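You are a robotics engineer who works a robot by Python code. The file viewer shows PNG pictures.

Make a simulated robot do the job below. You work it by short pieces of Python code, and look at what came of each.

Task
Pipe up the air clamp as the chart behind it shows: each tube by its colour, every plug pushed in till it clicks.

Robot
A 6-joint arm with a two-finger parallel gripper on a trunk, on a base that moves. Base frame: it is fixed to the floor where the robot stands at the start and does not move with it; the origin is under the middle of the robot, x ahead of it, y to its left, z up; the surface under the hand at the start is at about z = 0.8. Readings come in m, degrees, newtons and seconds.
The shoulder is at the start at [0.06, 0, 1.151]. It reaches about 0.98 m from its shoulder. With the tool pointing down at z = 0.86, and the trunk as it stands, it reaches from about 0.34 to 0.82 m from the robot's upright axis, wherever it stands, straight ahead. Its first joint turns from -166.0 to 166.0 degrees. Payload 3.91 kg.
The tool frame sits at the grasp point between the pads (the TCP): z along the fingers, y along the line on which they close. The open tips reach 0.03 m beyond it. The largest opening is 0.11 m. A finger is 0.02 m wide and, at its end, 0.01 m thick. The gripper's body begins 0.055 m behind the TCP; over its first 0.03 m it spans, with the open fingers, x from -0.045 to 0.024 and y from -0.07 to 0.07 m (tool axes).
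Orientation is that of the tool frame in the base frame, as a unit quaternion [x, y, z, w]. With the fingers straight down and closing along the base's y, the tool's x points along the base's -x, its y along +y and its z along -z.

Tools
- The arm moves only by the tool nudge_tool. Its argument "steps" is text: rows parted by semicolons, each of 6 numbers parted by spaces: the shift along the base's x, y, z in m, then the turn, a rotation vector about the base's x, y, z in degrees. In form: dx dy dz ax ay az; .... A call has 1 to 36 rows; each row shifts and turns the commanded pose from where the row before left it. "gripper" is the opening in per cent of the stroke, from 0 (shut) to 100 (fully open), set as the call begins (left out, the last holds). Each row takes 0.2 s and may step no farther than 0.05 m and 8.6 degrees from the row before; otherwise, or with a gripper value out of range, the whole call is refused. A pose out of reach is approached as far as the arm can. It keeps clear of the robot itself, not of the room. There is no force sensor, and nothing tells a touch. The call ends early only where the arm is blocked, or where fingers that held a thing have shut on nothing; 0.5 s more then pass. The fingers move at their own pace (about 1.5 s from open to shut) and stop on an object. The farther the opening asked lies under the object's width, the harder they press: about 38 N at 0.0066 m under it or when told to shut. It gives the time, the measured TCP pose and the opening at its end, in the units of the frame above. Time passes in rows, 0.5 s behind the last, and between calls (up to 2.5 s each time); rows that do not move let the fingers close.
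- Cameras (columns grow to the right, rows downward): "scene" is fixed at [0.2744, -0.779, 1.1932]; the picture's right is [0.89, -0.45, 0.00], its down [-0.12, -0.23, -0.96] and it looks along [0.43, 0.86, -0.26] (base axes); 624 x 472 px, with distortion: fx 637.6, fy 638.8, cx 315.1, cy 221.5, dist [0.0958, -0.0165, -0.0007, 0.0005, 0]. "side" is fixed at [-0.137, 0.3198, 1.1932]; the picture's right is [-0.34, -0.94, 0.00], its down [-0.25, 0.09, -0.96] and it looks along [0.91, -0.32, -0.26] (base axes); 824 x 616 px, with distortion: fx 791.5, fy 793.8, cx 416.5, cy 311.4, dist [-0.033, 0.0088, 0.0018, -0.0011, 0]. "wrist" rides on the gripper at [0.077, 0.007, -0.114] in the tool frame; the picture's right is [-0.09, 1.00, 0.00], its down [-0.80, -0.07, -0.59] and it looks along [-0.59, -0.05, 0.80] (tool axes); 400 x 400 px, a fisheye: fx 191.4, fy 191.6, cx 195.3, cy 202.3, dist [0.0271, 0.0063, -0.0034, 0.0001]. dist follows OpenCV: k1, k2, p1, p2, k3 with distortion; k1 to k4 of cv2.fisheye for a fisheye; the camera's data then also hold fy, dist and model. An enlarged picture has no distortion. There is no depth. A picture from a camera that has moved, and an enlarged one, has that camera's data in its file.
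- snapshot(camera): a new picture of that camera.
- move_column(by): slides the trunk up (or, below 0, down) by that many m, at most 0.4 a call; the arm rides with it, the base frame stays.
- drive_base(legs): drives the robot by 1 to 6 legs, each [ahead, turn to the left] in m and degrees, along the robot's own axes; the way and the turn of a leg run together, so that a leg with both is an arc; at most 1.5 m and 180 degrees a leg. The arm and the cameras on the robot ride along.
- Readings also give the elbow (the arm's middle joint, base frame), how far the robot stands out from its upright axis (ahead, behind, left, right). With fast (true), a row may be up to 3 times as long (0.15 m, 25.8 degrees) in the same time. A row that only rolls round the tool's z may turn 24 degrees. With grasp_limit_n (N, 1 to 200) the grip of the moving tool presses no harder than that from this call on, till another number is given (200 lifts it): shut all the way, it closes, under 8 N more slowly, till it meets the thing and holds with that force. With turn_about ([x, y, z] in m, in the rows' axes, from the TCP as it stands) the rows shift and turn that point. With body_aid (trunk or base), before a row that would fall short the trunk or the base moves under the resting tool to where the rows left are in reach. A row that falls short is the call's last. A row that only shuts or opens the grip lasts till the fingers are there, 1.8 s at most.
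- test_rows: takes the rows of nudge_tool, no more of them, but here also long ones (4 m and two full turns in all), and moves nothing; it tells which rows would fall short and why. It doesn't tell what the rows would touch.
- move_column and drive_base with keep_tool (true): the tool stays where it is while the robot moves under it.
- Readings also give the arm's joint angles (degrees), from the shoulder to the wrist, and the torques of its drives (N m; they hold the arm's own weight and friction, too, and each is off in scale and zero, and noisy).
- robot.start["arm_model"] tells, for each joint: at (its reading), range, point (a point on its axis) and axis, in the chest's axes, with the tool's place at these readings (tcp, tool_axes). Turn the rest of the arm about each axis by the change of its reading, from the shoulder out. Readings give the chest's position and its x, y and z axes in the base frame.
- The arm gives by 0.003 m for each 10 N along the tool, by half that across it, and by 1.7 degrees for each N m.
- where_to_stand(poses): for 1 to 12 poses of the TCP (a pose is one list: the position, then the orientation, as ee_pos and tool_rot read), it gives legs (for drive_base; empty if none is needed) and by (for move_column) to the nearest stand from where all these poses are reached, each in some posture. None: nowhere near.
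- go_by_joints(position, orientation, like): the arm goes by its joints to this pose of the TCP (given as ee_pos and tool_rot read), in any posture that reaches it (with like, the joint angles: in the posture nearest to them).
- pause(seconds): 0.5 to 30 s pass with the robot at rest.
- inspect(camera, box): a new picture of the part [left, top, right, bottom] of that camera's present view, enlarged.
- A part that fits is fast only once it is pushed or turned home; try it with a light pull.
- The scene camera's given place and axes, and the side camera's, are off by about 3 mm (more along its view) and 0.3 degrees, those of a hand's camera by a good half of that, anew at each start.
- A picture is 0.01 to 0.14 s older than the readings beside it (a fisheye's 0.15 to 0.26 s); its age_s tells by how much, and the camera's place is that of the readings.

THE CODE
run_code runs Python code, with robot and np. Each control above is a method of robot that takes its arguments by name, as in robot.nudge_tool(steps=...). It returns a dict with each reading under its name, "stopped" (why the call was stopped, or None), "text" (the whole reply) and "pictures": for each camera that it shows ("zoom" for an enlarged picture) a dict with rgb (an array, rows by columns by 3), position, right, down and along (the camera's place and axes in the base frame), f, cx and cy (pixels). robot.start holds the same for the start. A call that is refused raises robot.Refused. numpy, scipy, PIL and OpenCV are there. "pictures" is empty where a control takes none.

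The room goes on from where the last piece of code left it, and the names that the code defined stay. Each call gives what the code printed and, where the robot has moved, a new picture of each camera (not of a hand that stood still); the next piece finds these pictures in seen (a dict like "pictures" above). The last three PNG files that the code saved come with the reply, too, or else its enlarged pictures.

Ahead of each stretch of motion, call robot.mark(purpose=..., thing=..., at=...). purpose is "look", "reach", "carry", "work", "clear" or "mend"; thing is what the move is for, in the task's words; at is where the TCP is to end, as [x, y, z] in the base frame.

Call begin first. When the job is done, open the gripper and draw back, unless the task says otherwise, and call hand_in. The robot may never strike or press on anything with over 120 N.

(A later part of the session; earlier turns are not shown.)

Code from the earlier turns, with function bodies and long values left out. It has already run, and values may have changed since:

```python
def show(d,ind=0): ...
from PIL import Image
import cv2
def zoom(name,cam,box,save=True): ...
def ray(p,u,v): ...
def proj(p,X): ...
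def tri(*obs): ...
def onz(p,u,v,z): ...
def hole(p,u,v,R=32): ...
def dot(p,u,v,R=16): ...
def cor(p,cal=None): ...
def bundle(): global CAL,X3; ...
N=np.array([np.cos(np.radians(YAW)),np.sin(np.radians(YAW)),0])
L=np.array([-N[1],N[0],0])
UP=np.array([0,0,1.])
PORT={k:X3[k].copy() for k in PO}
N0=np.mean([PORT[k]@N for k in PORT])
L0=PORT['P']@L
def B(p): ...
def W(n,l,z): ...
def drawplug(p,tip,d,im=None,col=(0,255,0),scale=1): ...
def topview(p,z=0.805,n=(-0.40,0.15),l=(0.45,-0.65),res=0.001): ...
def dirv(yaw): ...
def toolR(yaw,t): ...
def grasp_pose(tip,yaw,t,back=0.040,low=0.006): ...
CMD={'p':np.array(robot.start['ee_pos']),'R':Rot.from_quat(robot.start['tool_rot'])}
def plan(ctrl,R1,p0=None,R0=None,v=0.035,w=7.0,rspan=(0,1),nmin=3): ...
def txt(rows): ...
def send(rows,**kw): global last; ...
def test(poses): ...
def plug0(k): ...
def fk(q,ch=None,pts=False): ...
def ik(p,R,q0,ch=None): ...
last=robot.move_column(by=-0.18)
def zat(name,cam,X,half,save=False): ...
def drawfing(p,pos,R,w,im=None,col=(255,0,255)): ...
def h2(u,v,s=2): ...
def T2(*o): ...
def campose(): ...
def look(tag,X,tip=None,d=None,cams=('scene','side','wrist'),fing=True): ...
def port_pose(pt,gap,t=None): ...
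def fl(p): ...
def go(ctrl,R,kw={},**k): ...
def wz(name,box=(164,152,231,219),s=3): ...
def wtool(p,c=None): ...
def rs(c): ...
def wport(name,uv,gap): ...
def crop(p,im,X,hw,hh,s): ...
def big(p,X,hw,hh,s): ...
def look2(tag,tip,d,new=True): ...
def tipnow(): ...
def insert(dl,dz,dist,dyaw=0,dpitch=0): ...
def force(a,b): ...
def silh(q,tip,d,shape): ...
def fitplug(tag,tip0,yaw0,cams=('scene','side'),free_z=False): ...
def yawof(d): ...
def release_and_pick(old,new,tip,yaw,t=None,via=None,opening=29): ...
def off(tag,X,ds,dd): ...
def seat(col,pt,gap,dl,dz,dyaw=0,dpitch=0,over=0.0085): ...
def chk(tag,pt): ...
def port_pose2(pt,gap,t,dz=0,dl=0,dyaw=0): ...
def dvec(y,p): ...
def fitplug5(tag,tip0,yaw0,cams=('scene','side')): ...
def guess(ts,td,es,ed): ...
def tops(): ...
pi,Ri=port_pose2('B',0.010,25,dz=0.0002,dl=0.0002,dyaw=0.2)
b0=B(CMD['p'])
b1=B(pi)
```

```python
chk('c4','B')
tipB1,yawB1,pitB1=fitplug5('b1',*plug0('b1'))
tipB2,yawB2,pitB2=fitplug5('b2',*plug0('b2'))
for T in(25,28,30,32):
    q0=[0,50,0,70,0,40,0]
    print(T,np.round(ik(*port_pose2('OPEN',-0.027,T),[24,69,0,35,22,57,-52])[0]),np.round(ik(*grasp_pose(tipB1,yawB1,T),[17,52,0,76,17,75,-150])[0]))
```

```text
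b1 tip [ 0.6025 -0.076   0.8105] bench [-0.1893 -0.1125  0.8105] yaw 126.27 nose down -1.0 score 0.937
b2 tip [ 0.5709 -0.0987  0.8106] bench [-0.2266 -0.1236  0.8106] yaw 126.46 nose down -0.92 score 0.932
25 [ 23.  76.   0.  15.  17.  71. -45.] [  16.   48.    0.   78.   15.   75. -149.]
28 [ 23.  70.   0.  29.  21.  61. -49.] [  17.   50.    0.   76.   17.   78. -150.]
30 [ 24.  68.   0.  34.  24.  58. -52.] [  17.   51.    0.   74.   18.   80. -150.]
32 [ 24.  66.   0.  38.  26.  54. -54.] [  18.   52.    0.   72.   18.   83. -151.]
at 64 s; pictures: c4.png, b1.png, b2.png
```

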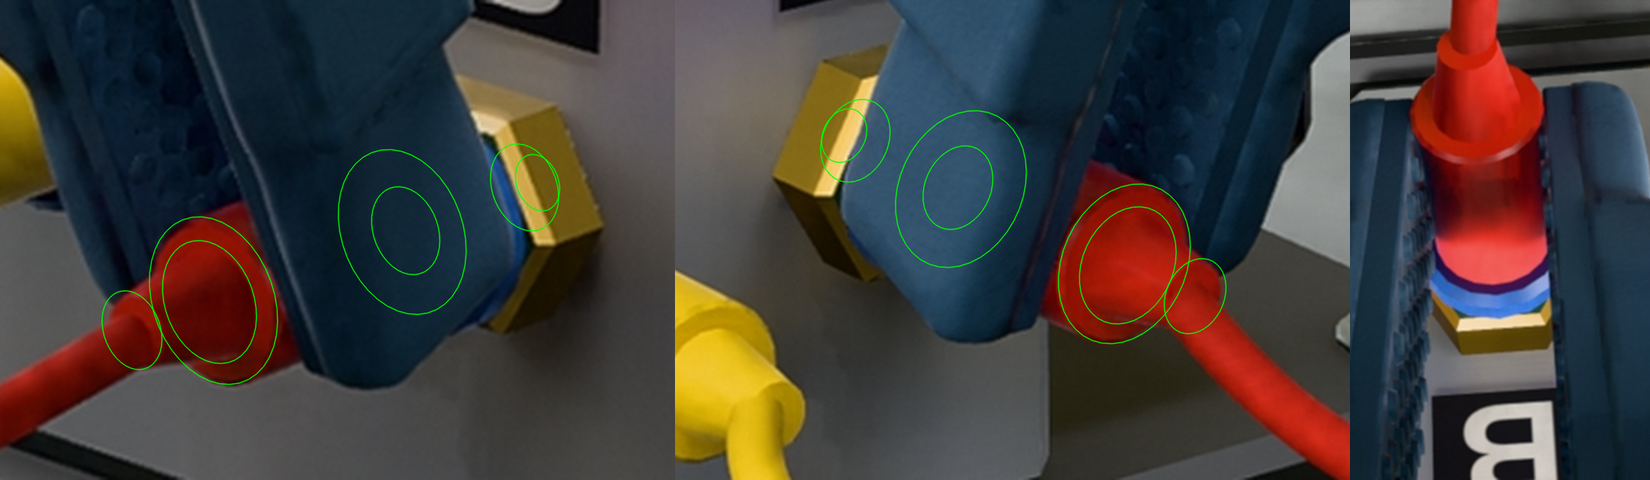

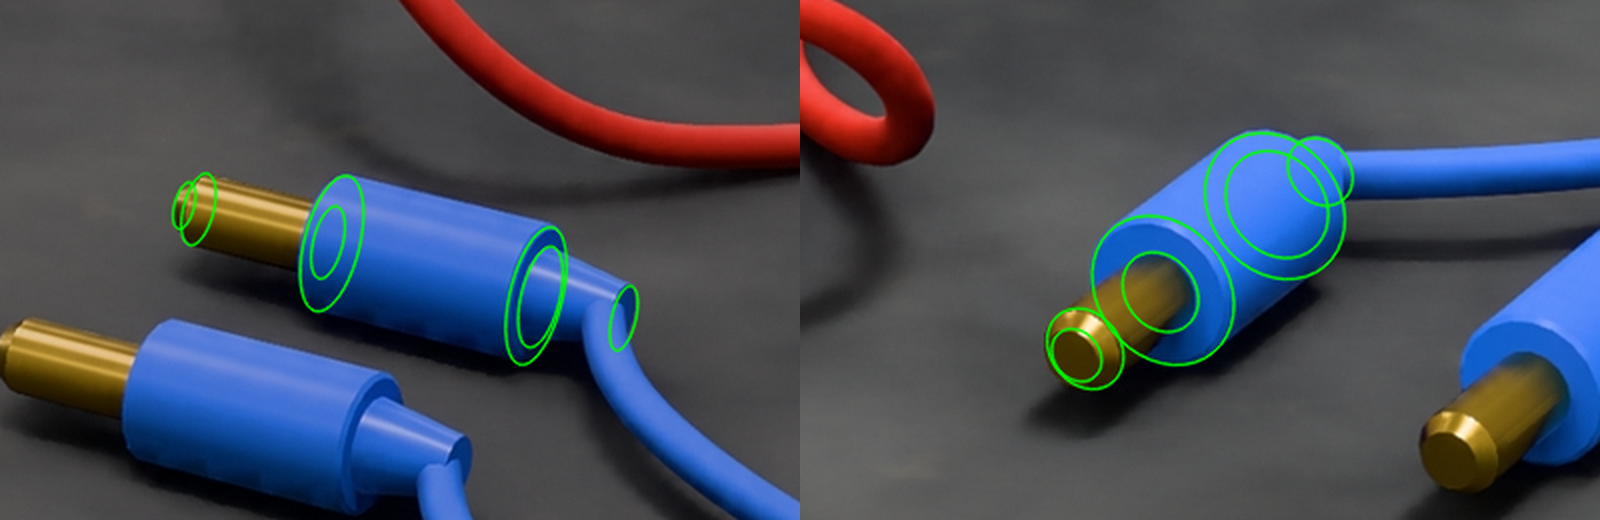

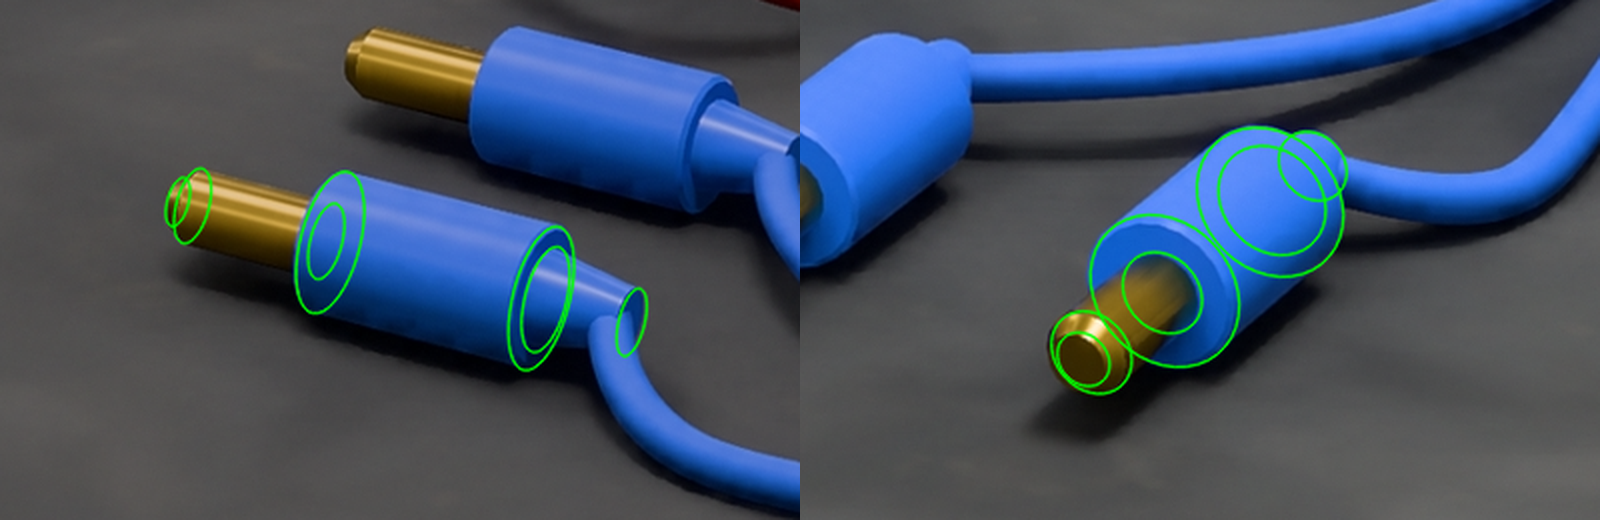

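```python
tipB1=(tipB1+plug0('b1')[0])/2;yawB1=125.6
release_and_pick('red plug in B','first plug of the blue tube',tipB1,yawB1,t=30,opening=24)
gp,gR=grasp_pose(np.zeros(3),0,30);tipT=gR.inv().apply(-gp);dT=gR.inv().apply([1,0,0])
look2('g5',tipB1,dirv(yawB1));wz('g5w',s=2);
```

```text
rows 1 t 64.8 stopped None pos [0.7329, 0.0407, 0.8765] err(n,l,z)mm [1.7 0.8 0.9] rot err [ 0.21  0.03 -0.  ] grip 0.0263
   q [-1.0, 38.1, 0.0, 90.4, 16.5, 28.3, -30.9] tau [0.33, -23.12, 0.12, -8.54, 0.14, -0.34, -0.02]
rows 29 t 70.9 stopped None pos [0.6321, -0.115, 0.8346] err(n,l,z)mm [ 1.8 -2.1 -0.7] rot err [-0.05  0.01 -0.05] grip 0.0263
   q [17.3, 51.1, 0.0, 73.5, 17.8, 80.5, -149.8] tau [0.5, -26.09, -0.13, -7.86, 0.41, 0.49, -0.09]
rows 1 t 71.7 stopped None pos [0.6303, -0.1128, 0.8359] err(n,l,z)mm [0.8 0.5 0.6] rot err [-0.05  0.01 -0.05] grip 0.0134
   q [17.3, 51.0, 0.0, 73.8, 17.8, 80.4, -149.8] tau [0.34, -26.18, -0.27, -7.48, 0.41, 0.52, -0.09]
at 72 s; pictures: scene, wrist, side, g5_scene.png, g5_side.png, g5w.png
```

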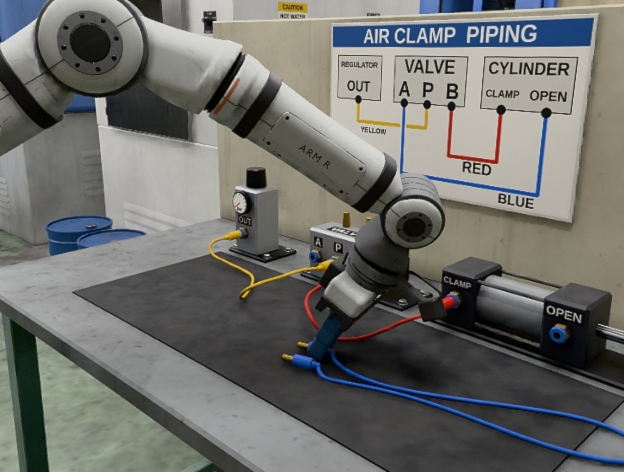

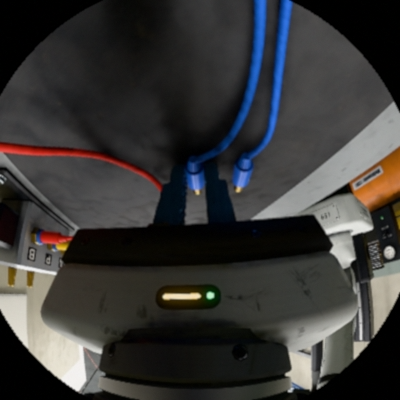

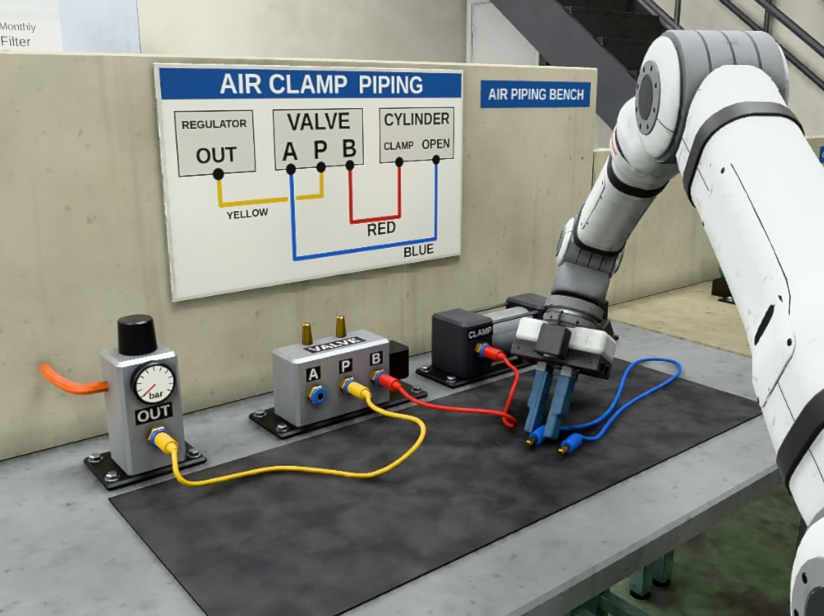

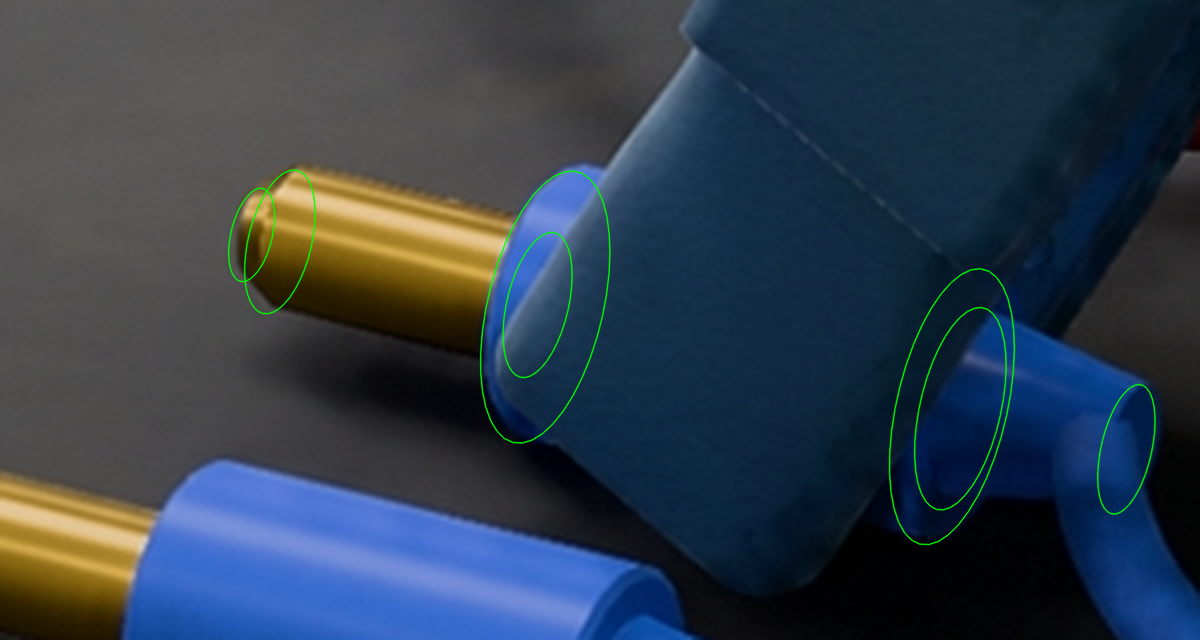

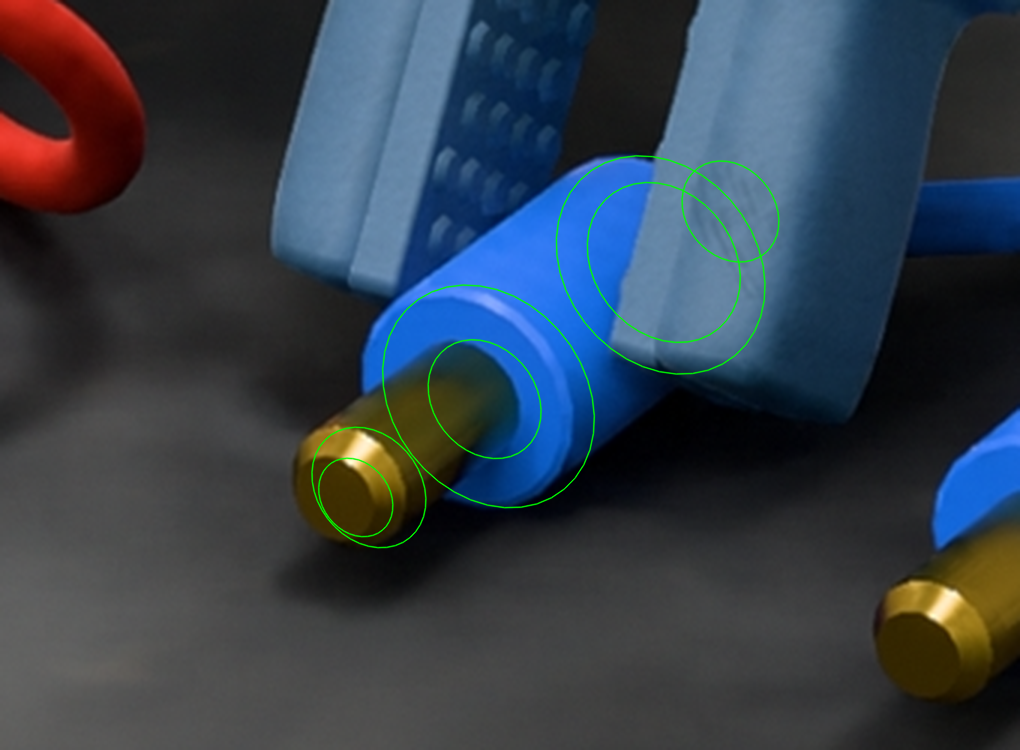

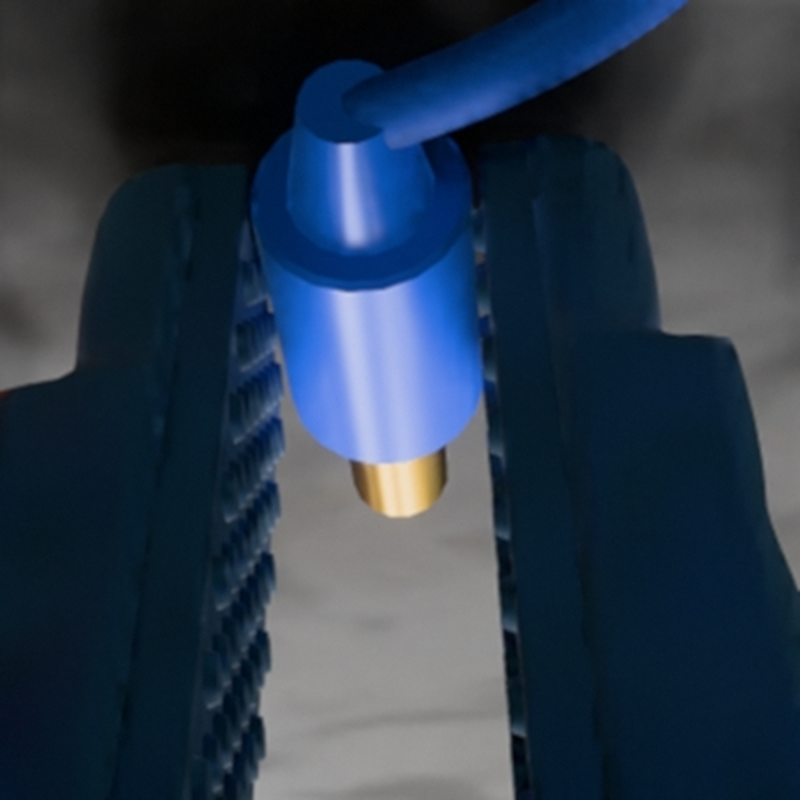

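```python
pi,Ri=port_pose2('OPEN',0.010,30,dz=0.0008,dl=0.0,dyaw=0.0)
robot.mark(purpose='carry',thing='blue tube plug to cylinder port OPEN',at=fl(pi))
b0=B(CMD['p']);b1=B(pi)
go([W(b0[0],b0[1]-0.015,0.90),W(-0.155,-0.28,0.915),W(-0.12,b1[1],b1[2]+0.008),pi],Ri,rspan=(0.08,0.88))
free=last
```

```text
rows 26 t 77.4 stopped None pos [0.814, -0.2808, 0.8761] err(n,l,z)mm [ 0.1 -0.4  0.6] rot err [-0.04  0.03 -0.23] grip 0.0134
   q [25.5, 60.4, 0.0, 48.3, 26.4, 52.0, -57.3] tau [0.19, -29.89, -0.24, -9.41, 0.47, -0.25, -0.03]
at 77 s; pictures: scene, wrist, side
```

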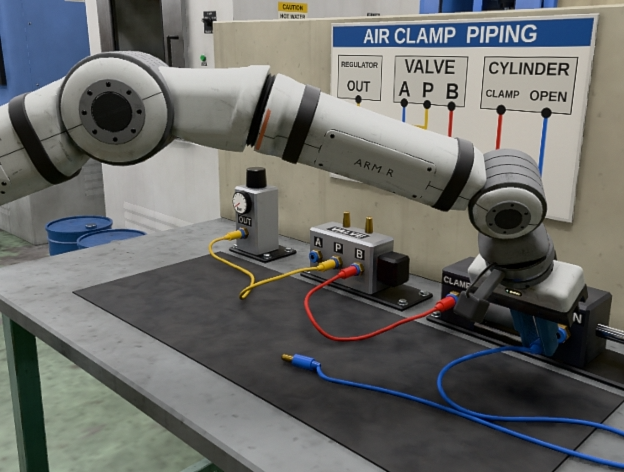

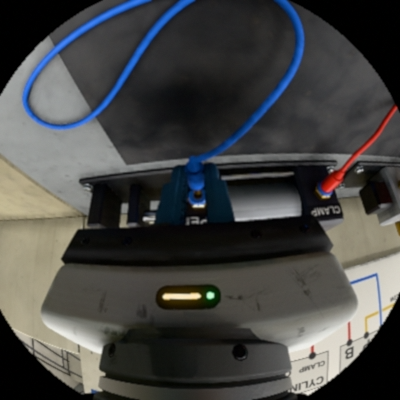

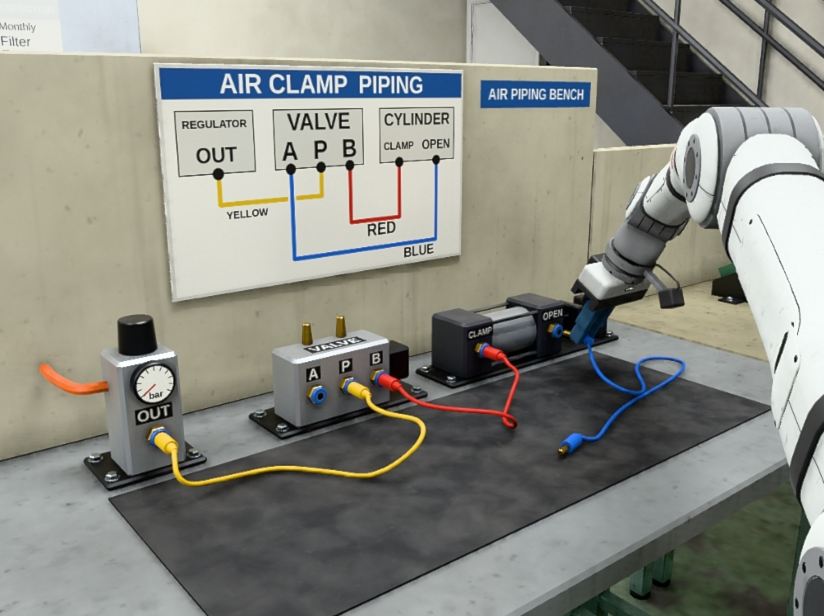

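```python
look2('p5',PORT['OPEN']-0.01*N,N);wz('w5');
```

```text
at 77 s; pictures: p5_scene.png, p5_side.png, w5.png
```

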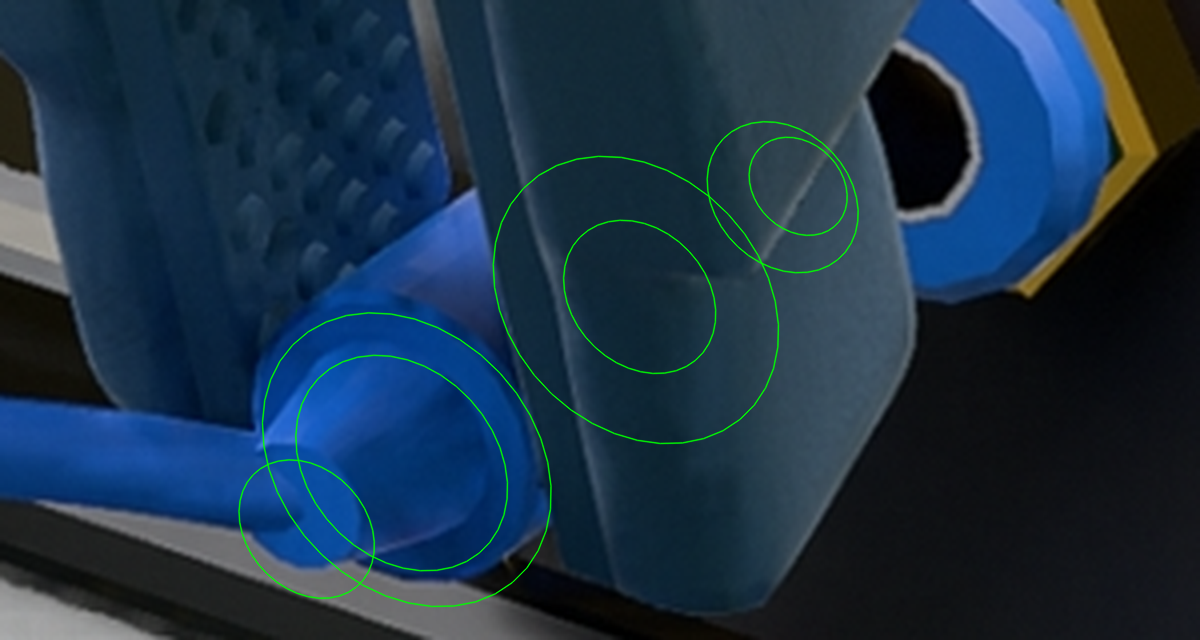

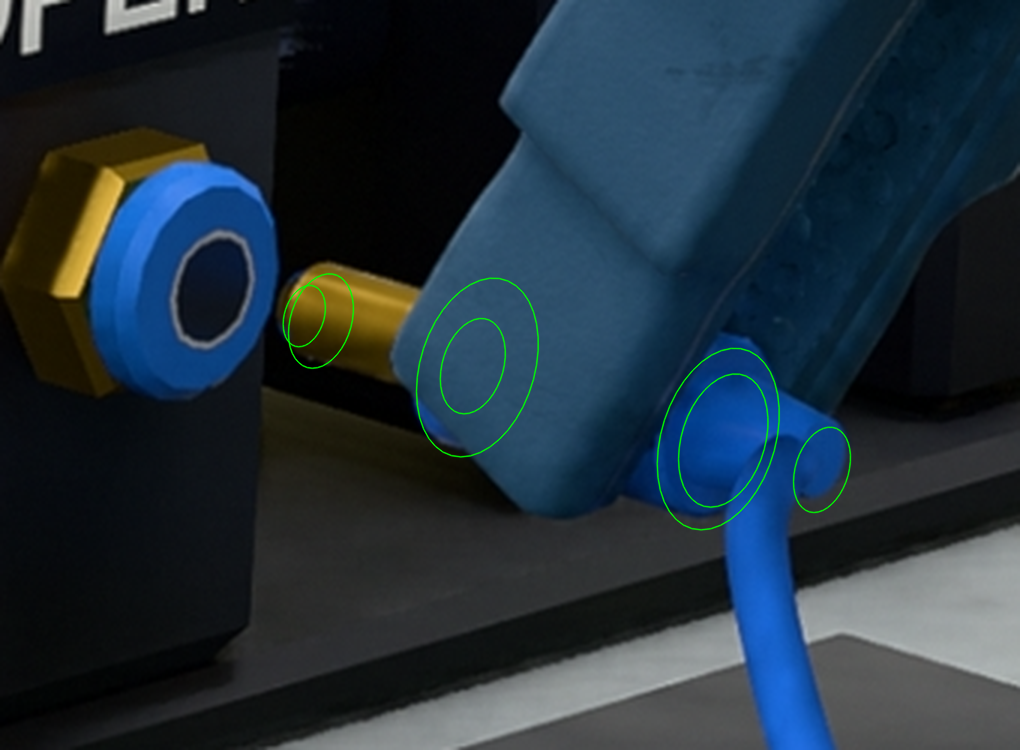

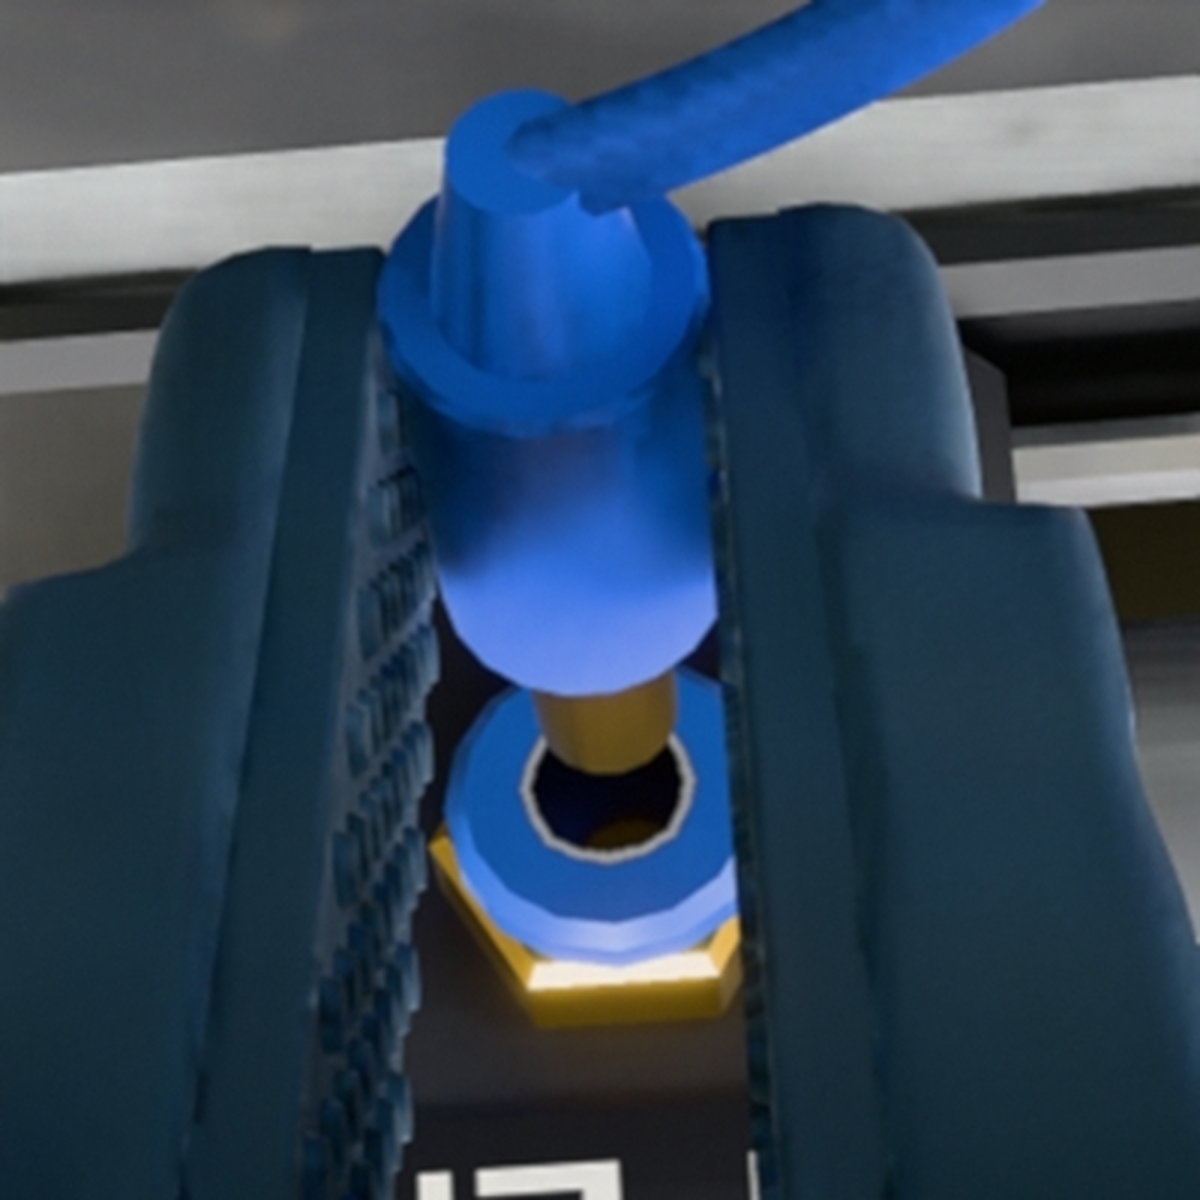

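```python
o,e=off('p5',PORT['OPEN']-0.054*N,(-11,-24),(-5,-13));print('rear',o,e)
assert abs(o[0])<1 and abs(o[1]-0.6)<0.6 and abs(o[2]-0.9)<0.5
assert 'every row' in robot.test_rows(steps=txt([np.r_[0.04*N,0,0,0]]))['text']
seat('blue','OPEN',0.010-o[0]/1000,-0.0006,-0.0009,dyaw=0,dpitch=-0.2)
```

```text
rear [0.09 0.65 1.13] 0.11
rows 10 t 79.6 stopped None pos [0.8415, -0.2707, 0.8748] err(n,l,z)mm [-6.9  0.8  0.3] rot err [-0.2   1.28 -0.08] grip 0.0134
   q [23.9, 67.6, 0.0, 33.7, 22.8, 59.0, -51.3] tau [-7.85, -34.27, -0.23, -13.04, 2.9, -3.5, -0.04]
push [16.8 -0.9  2.8]
rows 3 t 80.5 stopped None pos [0.8415, -0.272, 0.875] err(n,l,z)mm [ 4.9 -0.4  0.5] rot err [-0.1  -0.14 -0.48] grip 0.0134
   q [24.1, 65.1, 0.0, 38.7, 24.5, 55.3, -53.2] tau [2.63, -30.34, -0.15, -8.11, -0.03, 1.23, -0.16]
pull [-8.7  2.9  1.7]
at 80 s; pictures: scene, wrist, side
```

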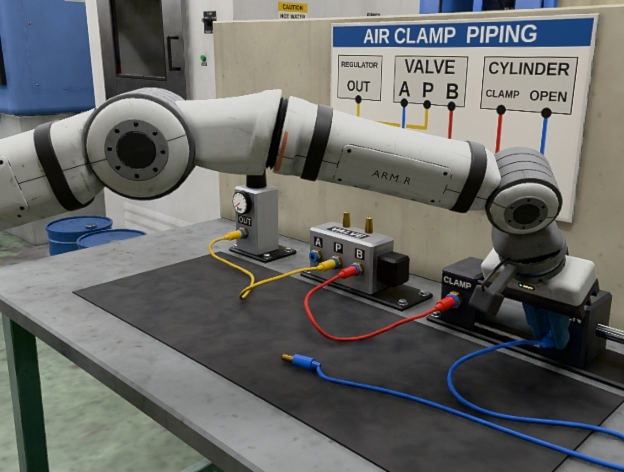

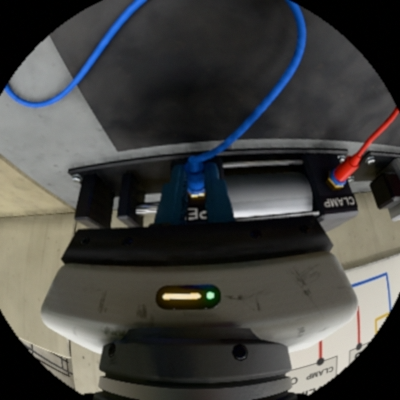

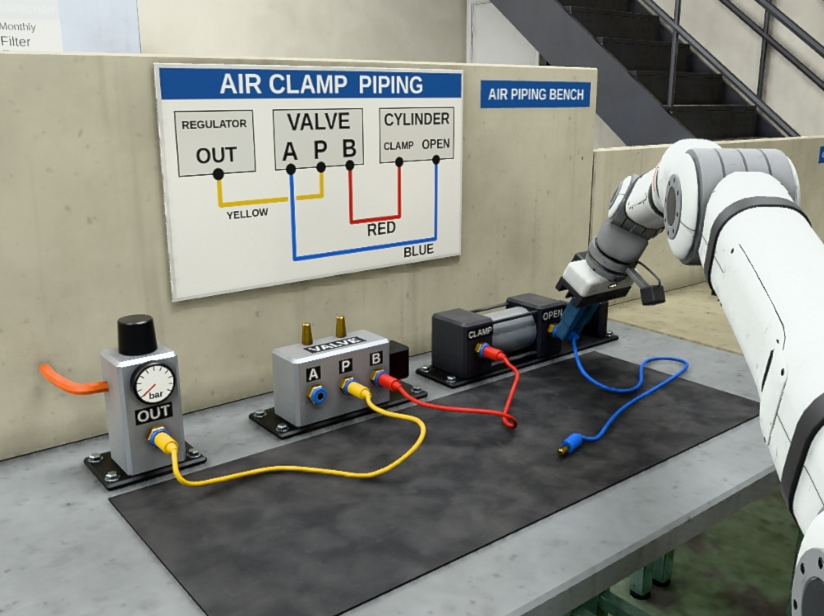

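```python
chk('c5','OPEN')
tipB2,yawB2,pitB2=fitplug5('b2',*plug0('b2'))
# 3D trace of yellow and red tubes from the two fixed views
def tubepts(col):
    M=[]
    for c in('side','scene'):
        p=zat('t_'+c,c,W(-0.09,-0.02,0.83),{'side':190,'scene':135}[c]);im=p['rgb'].astype(int)
        m=((im[...,0]>130)&(im[...,1]>100)&(im[...,2]<0.55*im[...,1])) if col=='y' else ((im[...,0]>130)&(im[...,1]<0.45*im[...,0]))
        M.append((cor(p),m))
    G=np.stack(np.meshgrid(np.arange(-0.22,-0.036,0.002),np.arange(-0.24,0.16,0.002),np.arange(0.803,0.88,0.002)),-1).reshape(-1,3)
    X=(G[:,:1]+N0)*N+(G[:,1:2]+L0)*L+G[:,2:]*UP;ok=np.ones(len(G),bool)
    for q,m in M:
        uv=np.round(proj(q,X)).astype(int);i=(uv[:,0]>=0)&(uv[:,0]<m.shape[1])&(uv[:,1]>=0)&(uv[:,1]<m.shape[0])
        ok&=i;ok[i]&=m[uv[i,1],uv[i,0]]
    return G[ok]
im=np.zeros((600,1200,3),np.uint8)
for col in 'yr':
    G=tubepts(col);G=G[np.argsort(G[:,2])]
    for n_,l_,z_ in G:
        c=cv2.applyColorMap(np.uint8([[np.clip((z_-0.8)/0.07*255,0,255)]]),cv2.COLORMAP_JET)[0,0][::-1]
        cv2.circle(im,(int((0.16-l_)*3000),int((-0.02-n_)*3000)),3,[int(x) for x in c],-1)
    print(col,G[:,2].max(),G[:,0].min())
for l_ in(0.046,0,-0.046): cv2.line(im,(int((0.16-l_)*3000),0),(int((0.16-l_)*3000),600),(120,120,120),1)
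for n_ in(-.05,-.1,-.15,-.2): cv2.line(im,(0,int((-0.02-n_)*3000)),(1200,int((-0.02-n_)*3000)),(120,120,120),1)
Image.fromarray(im).save('trace.png')
```

```text
b2 tip [ 0.5709 -0.0985  0.8107] bench [-0.2265 -0.1235  0.8107] yaw 126.2 nose down -0.9 score 0.933
y 0.8790000000000001 -0.17399999999999996
r 0.8790000000000001 -0.16599999999999995
at 80 s; pictures: c5.png, b2.png, trace.png
```

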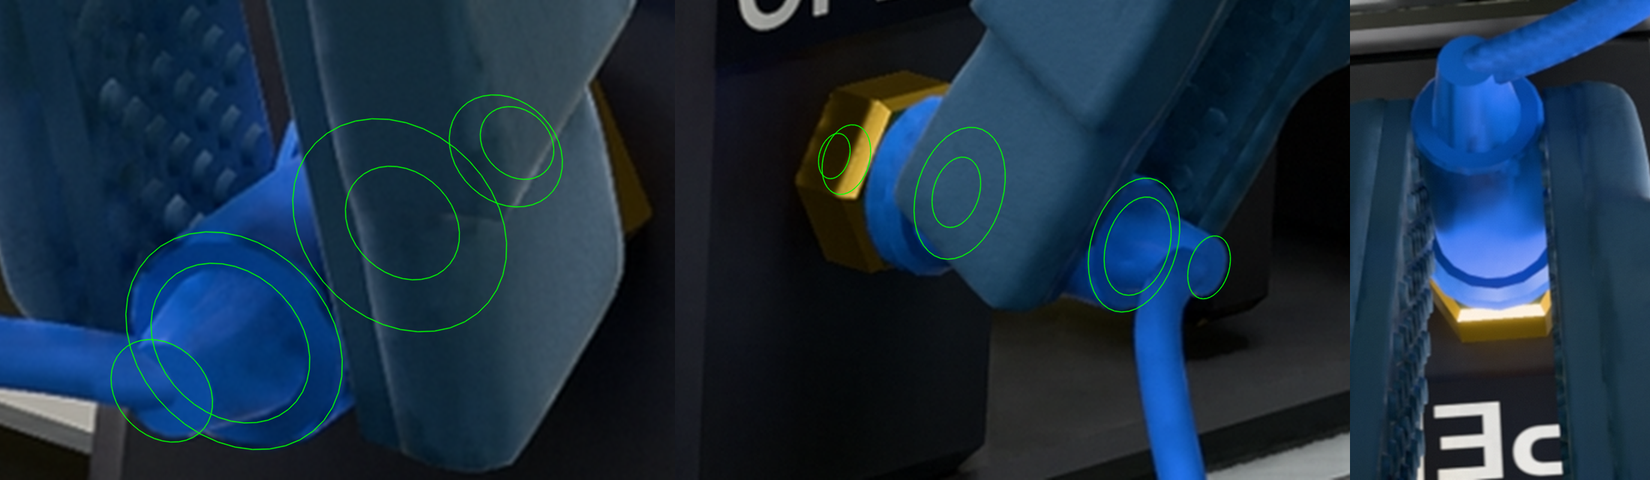

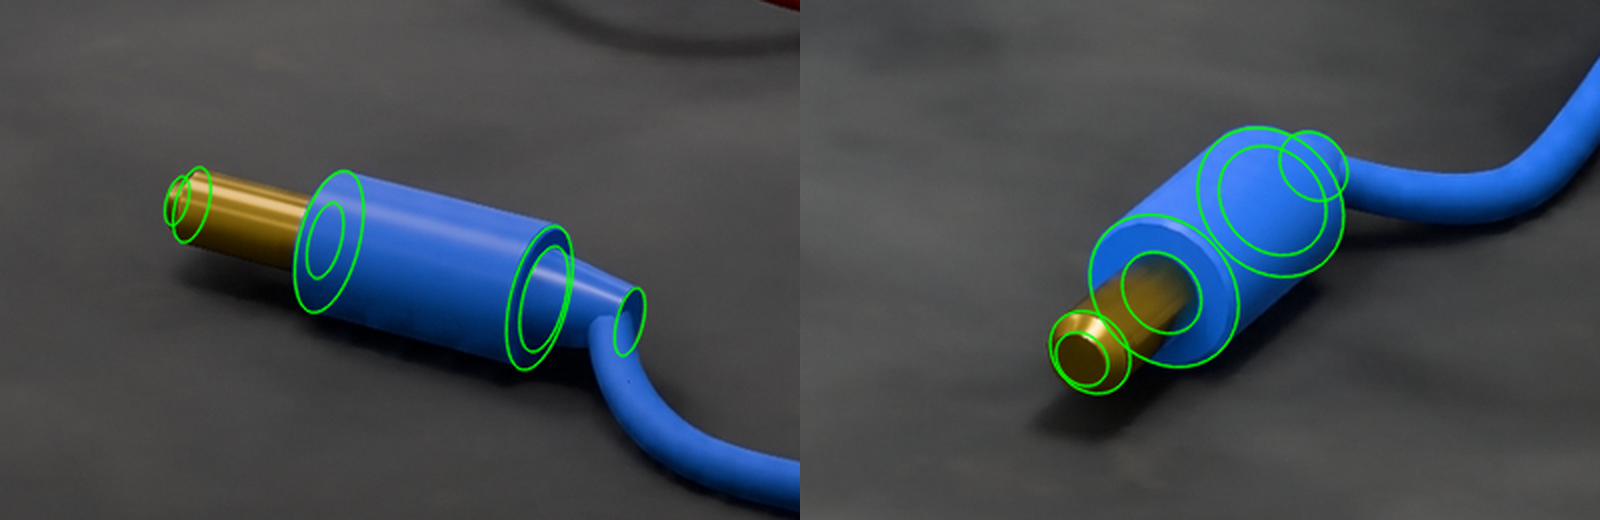

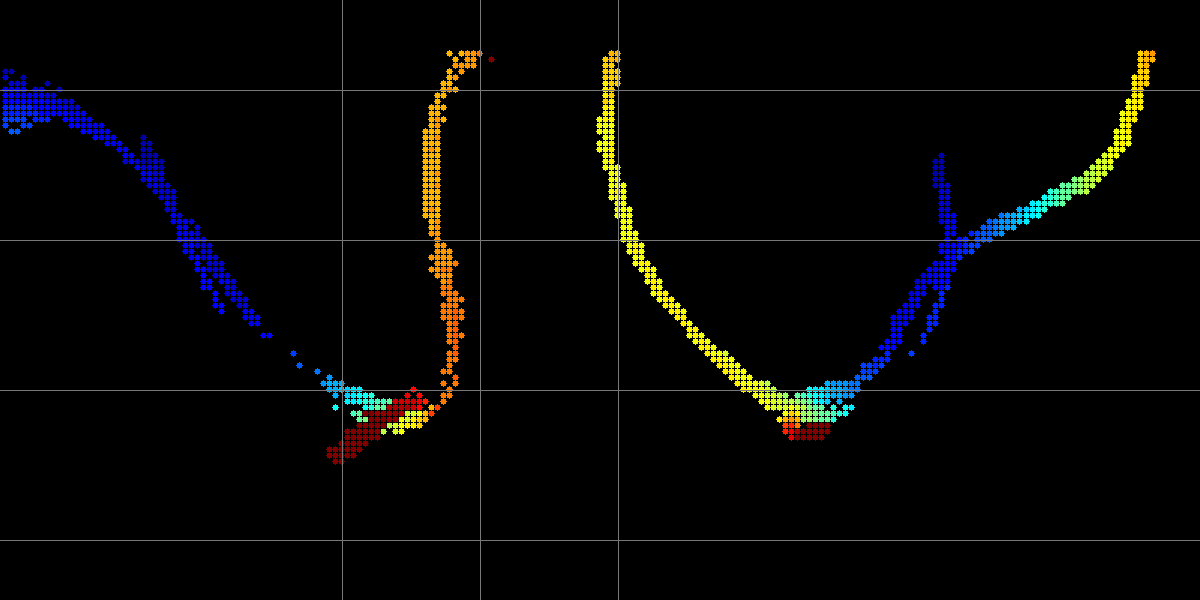

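```python
tipB2=(tipB2+plug0('b2')[0])/2-0.001*N;yawB2=125.6
release_and_pick('blue plug in OPEN','second plug of the blue tube',tipB2,yawB2,t=25,opening=26)
gp,gR=grasp_pose(np.zeros(3),0,25);tipT=gR.inv().apply(-gp);dT=gR.inv().apply([1,0,0])
wz('g6w',s=2);
```

```text
rows 1 t 81.4 stopped None pos [0.8391, -0.2724, 0.8753] err(n,l,z)mm [ 2.5 -0.   0.8] rot err [ 0.15  0.01 -0.16] grip 0.0283
   q [24.2, 65.0, 0.0, 39.1, 24.7, 55.6, -53.6] tau [0.76, -30.26, -0.28, -9.6, 0.49, -0.23, -0.11]
rows 29 t 87.5 stopped None pos [0.598, -0.1345, 0.8358] err(n,l,z)mm [ 2.2 -1.   0.1] rot err [ 0.05 -0.08 -0.22] grip 0.0283
   q [19.3, 45.2, 0.0, 83.8, 15.0, 72.3, -151.9] tau [0.18, -24.59, -0.3, -7.14, 0.37, 0.36, -0.03]
rows 1 t 88.3 stopped None pos [0.5966, -0.1339, 0.8373] err(n,l,z)mm [1.1 0.1 1.6] rot err [ 0.05 -0.08 -0.22] grip 0.0131
   q [19.3, 45.2, 0.0, 83.7, 15.0, 72.4, -151.9] tau [0.4, -24.55, -0.24, -7.31, 0.42, 0.43, -0.04]
at 88 s; pictures: scene, wrist, side, g6w.png
```

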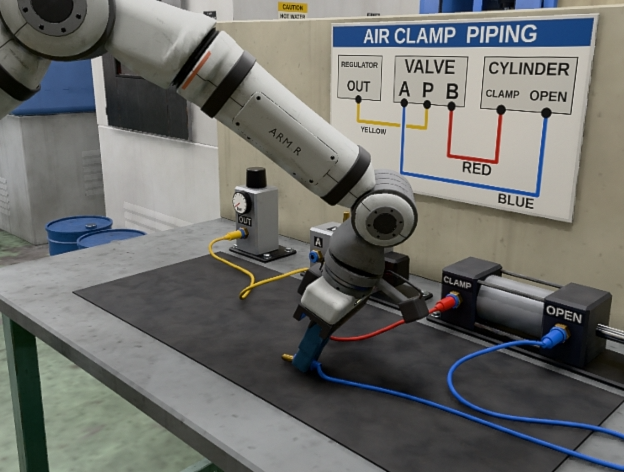

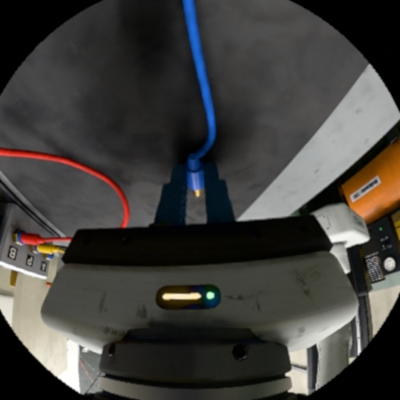

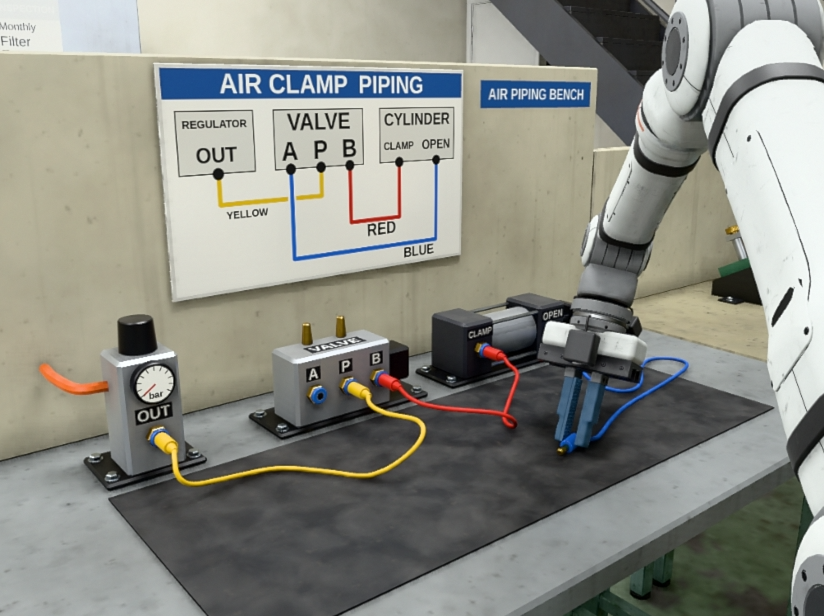

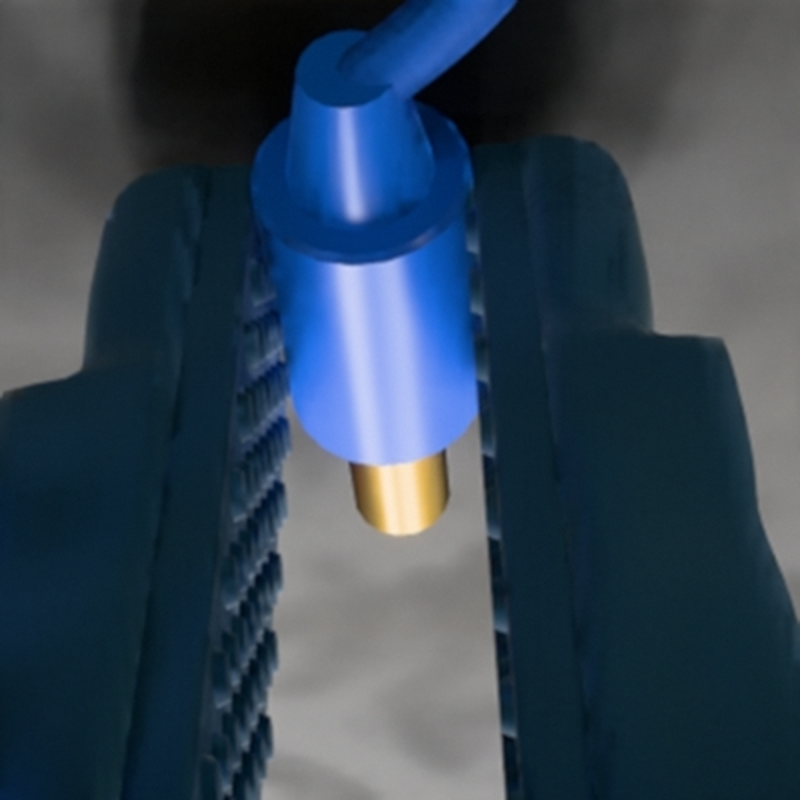

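```python
pi,Ri=port_pose2('A',0.010,25,dz=0.0008,dl=0.0003,dyaw=0.0)
robot.mark(purpose='carry',thing='blue tube plug to valve port A',at=fl(pi))
b0=B(CMD['p']);b1=B(pi)
go([W(b0[0],b0[1]+0.02,0.905),W(-0.21,0.055,0.935),W(-0.095,b1[1]+0.002,b1[2]+0.006),pi],Ri,rspan=(0.1,0.85))
free=last
```

```text
rows 28 t 94.4 stopped None pos [0.6801, 0.1186, 0.8765] err(n,l,z)mm [ 1.2 -0.2  0.5] rot err [ 0.03  0.2  -0.18] grip 0.0135
   q [-9.6, 32.9, 0.0, 100.0, 10.2, 22.8, -17.8] tau [0.31, -21.47, -0.33, -8.22, 0.24, -0.54, -0.17]
at 95 s; pictures: scene, wrist, side
```

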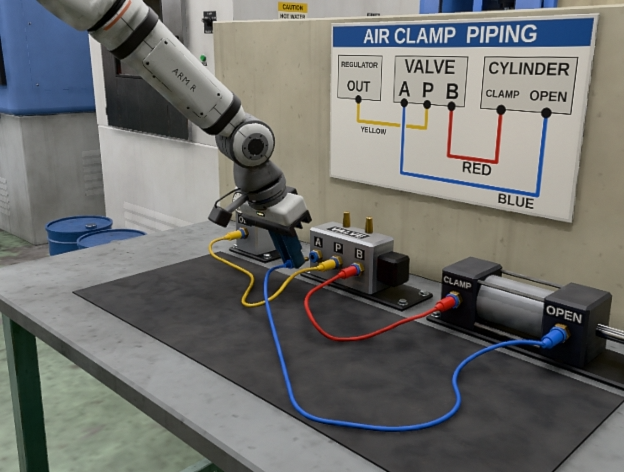

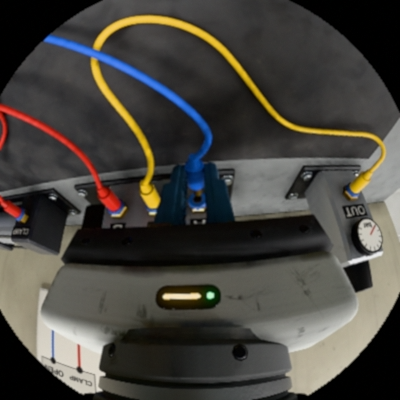

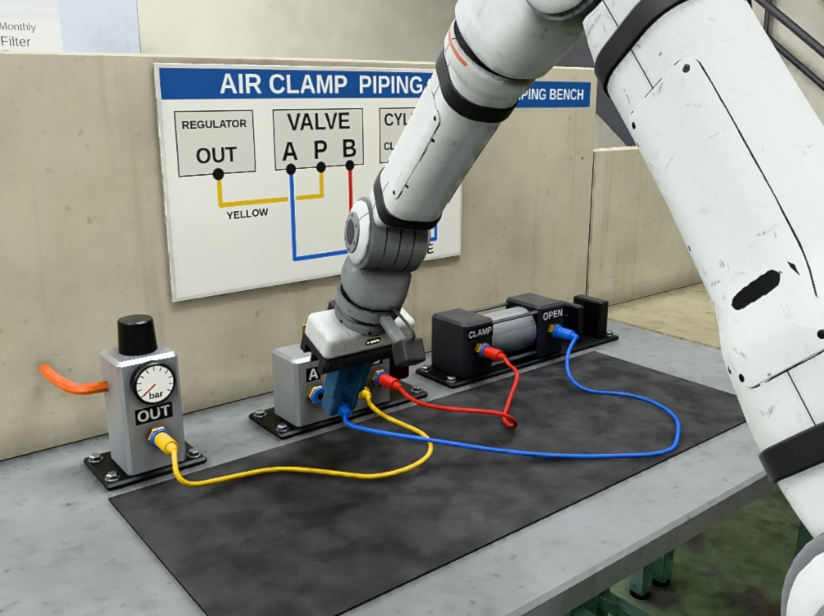

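```python
look2('p6',PORT['A']-0.01*N,N);wz('w6');
```

```text
at 95 s; pictures: p6_scene.png, p6_side.png, w6.png
```

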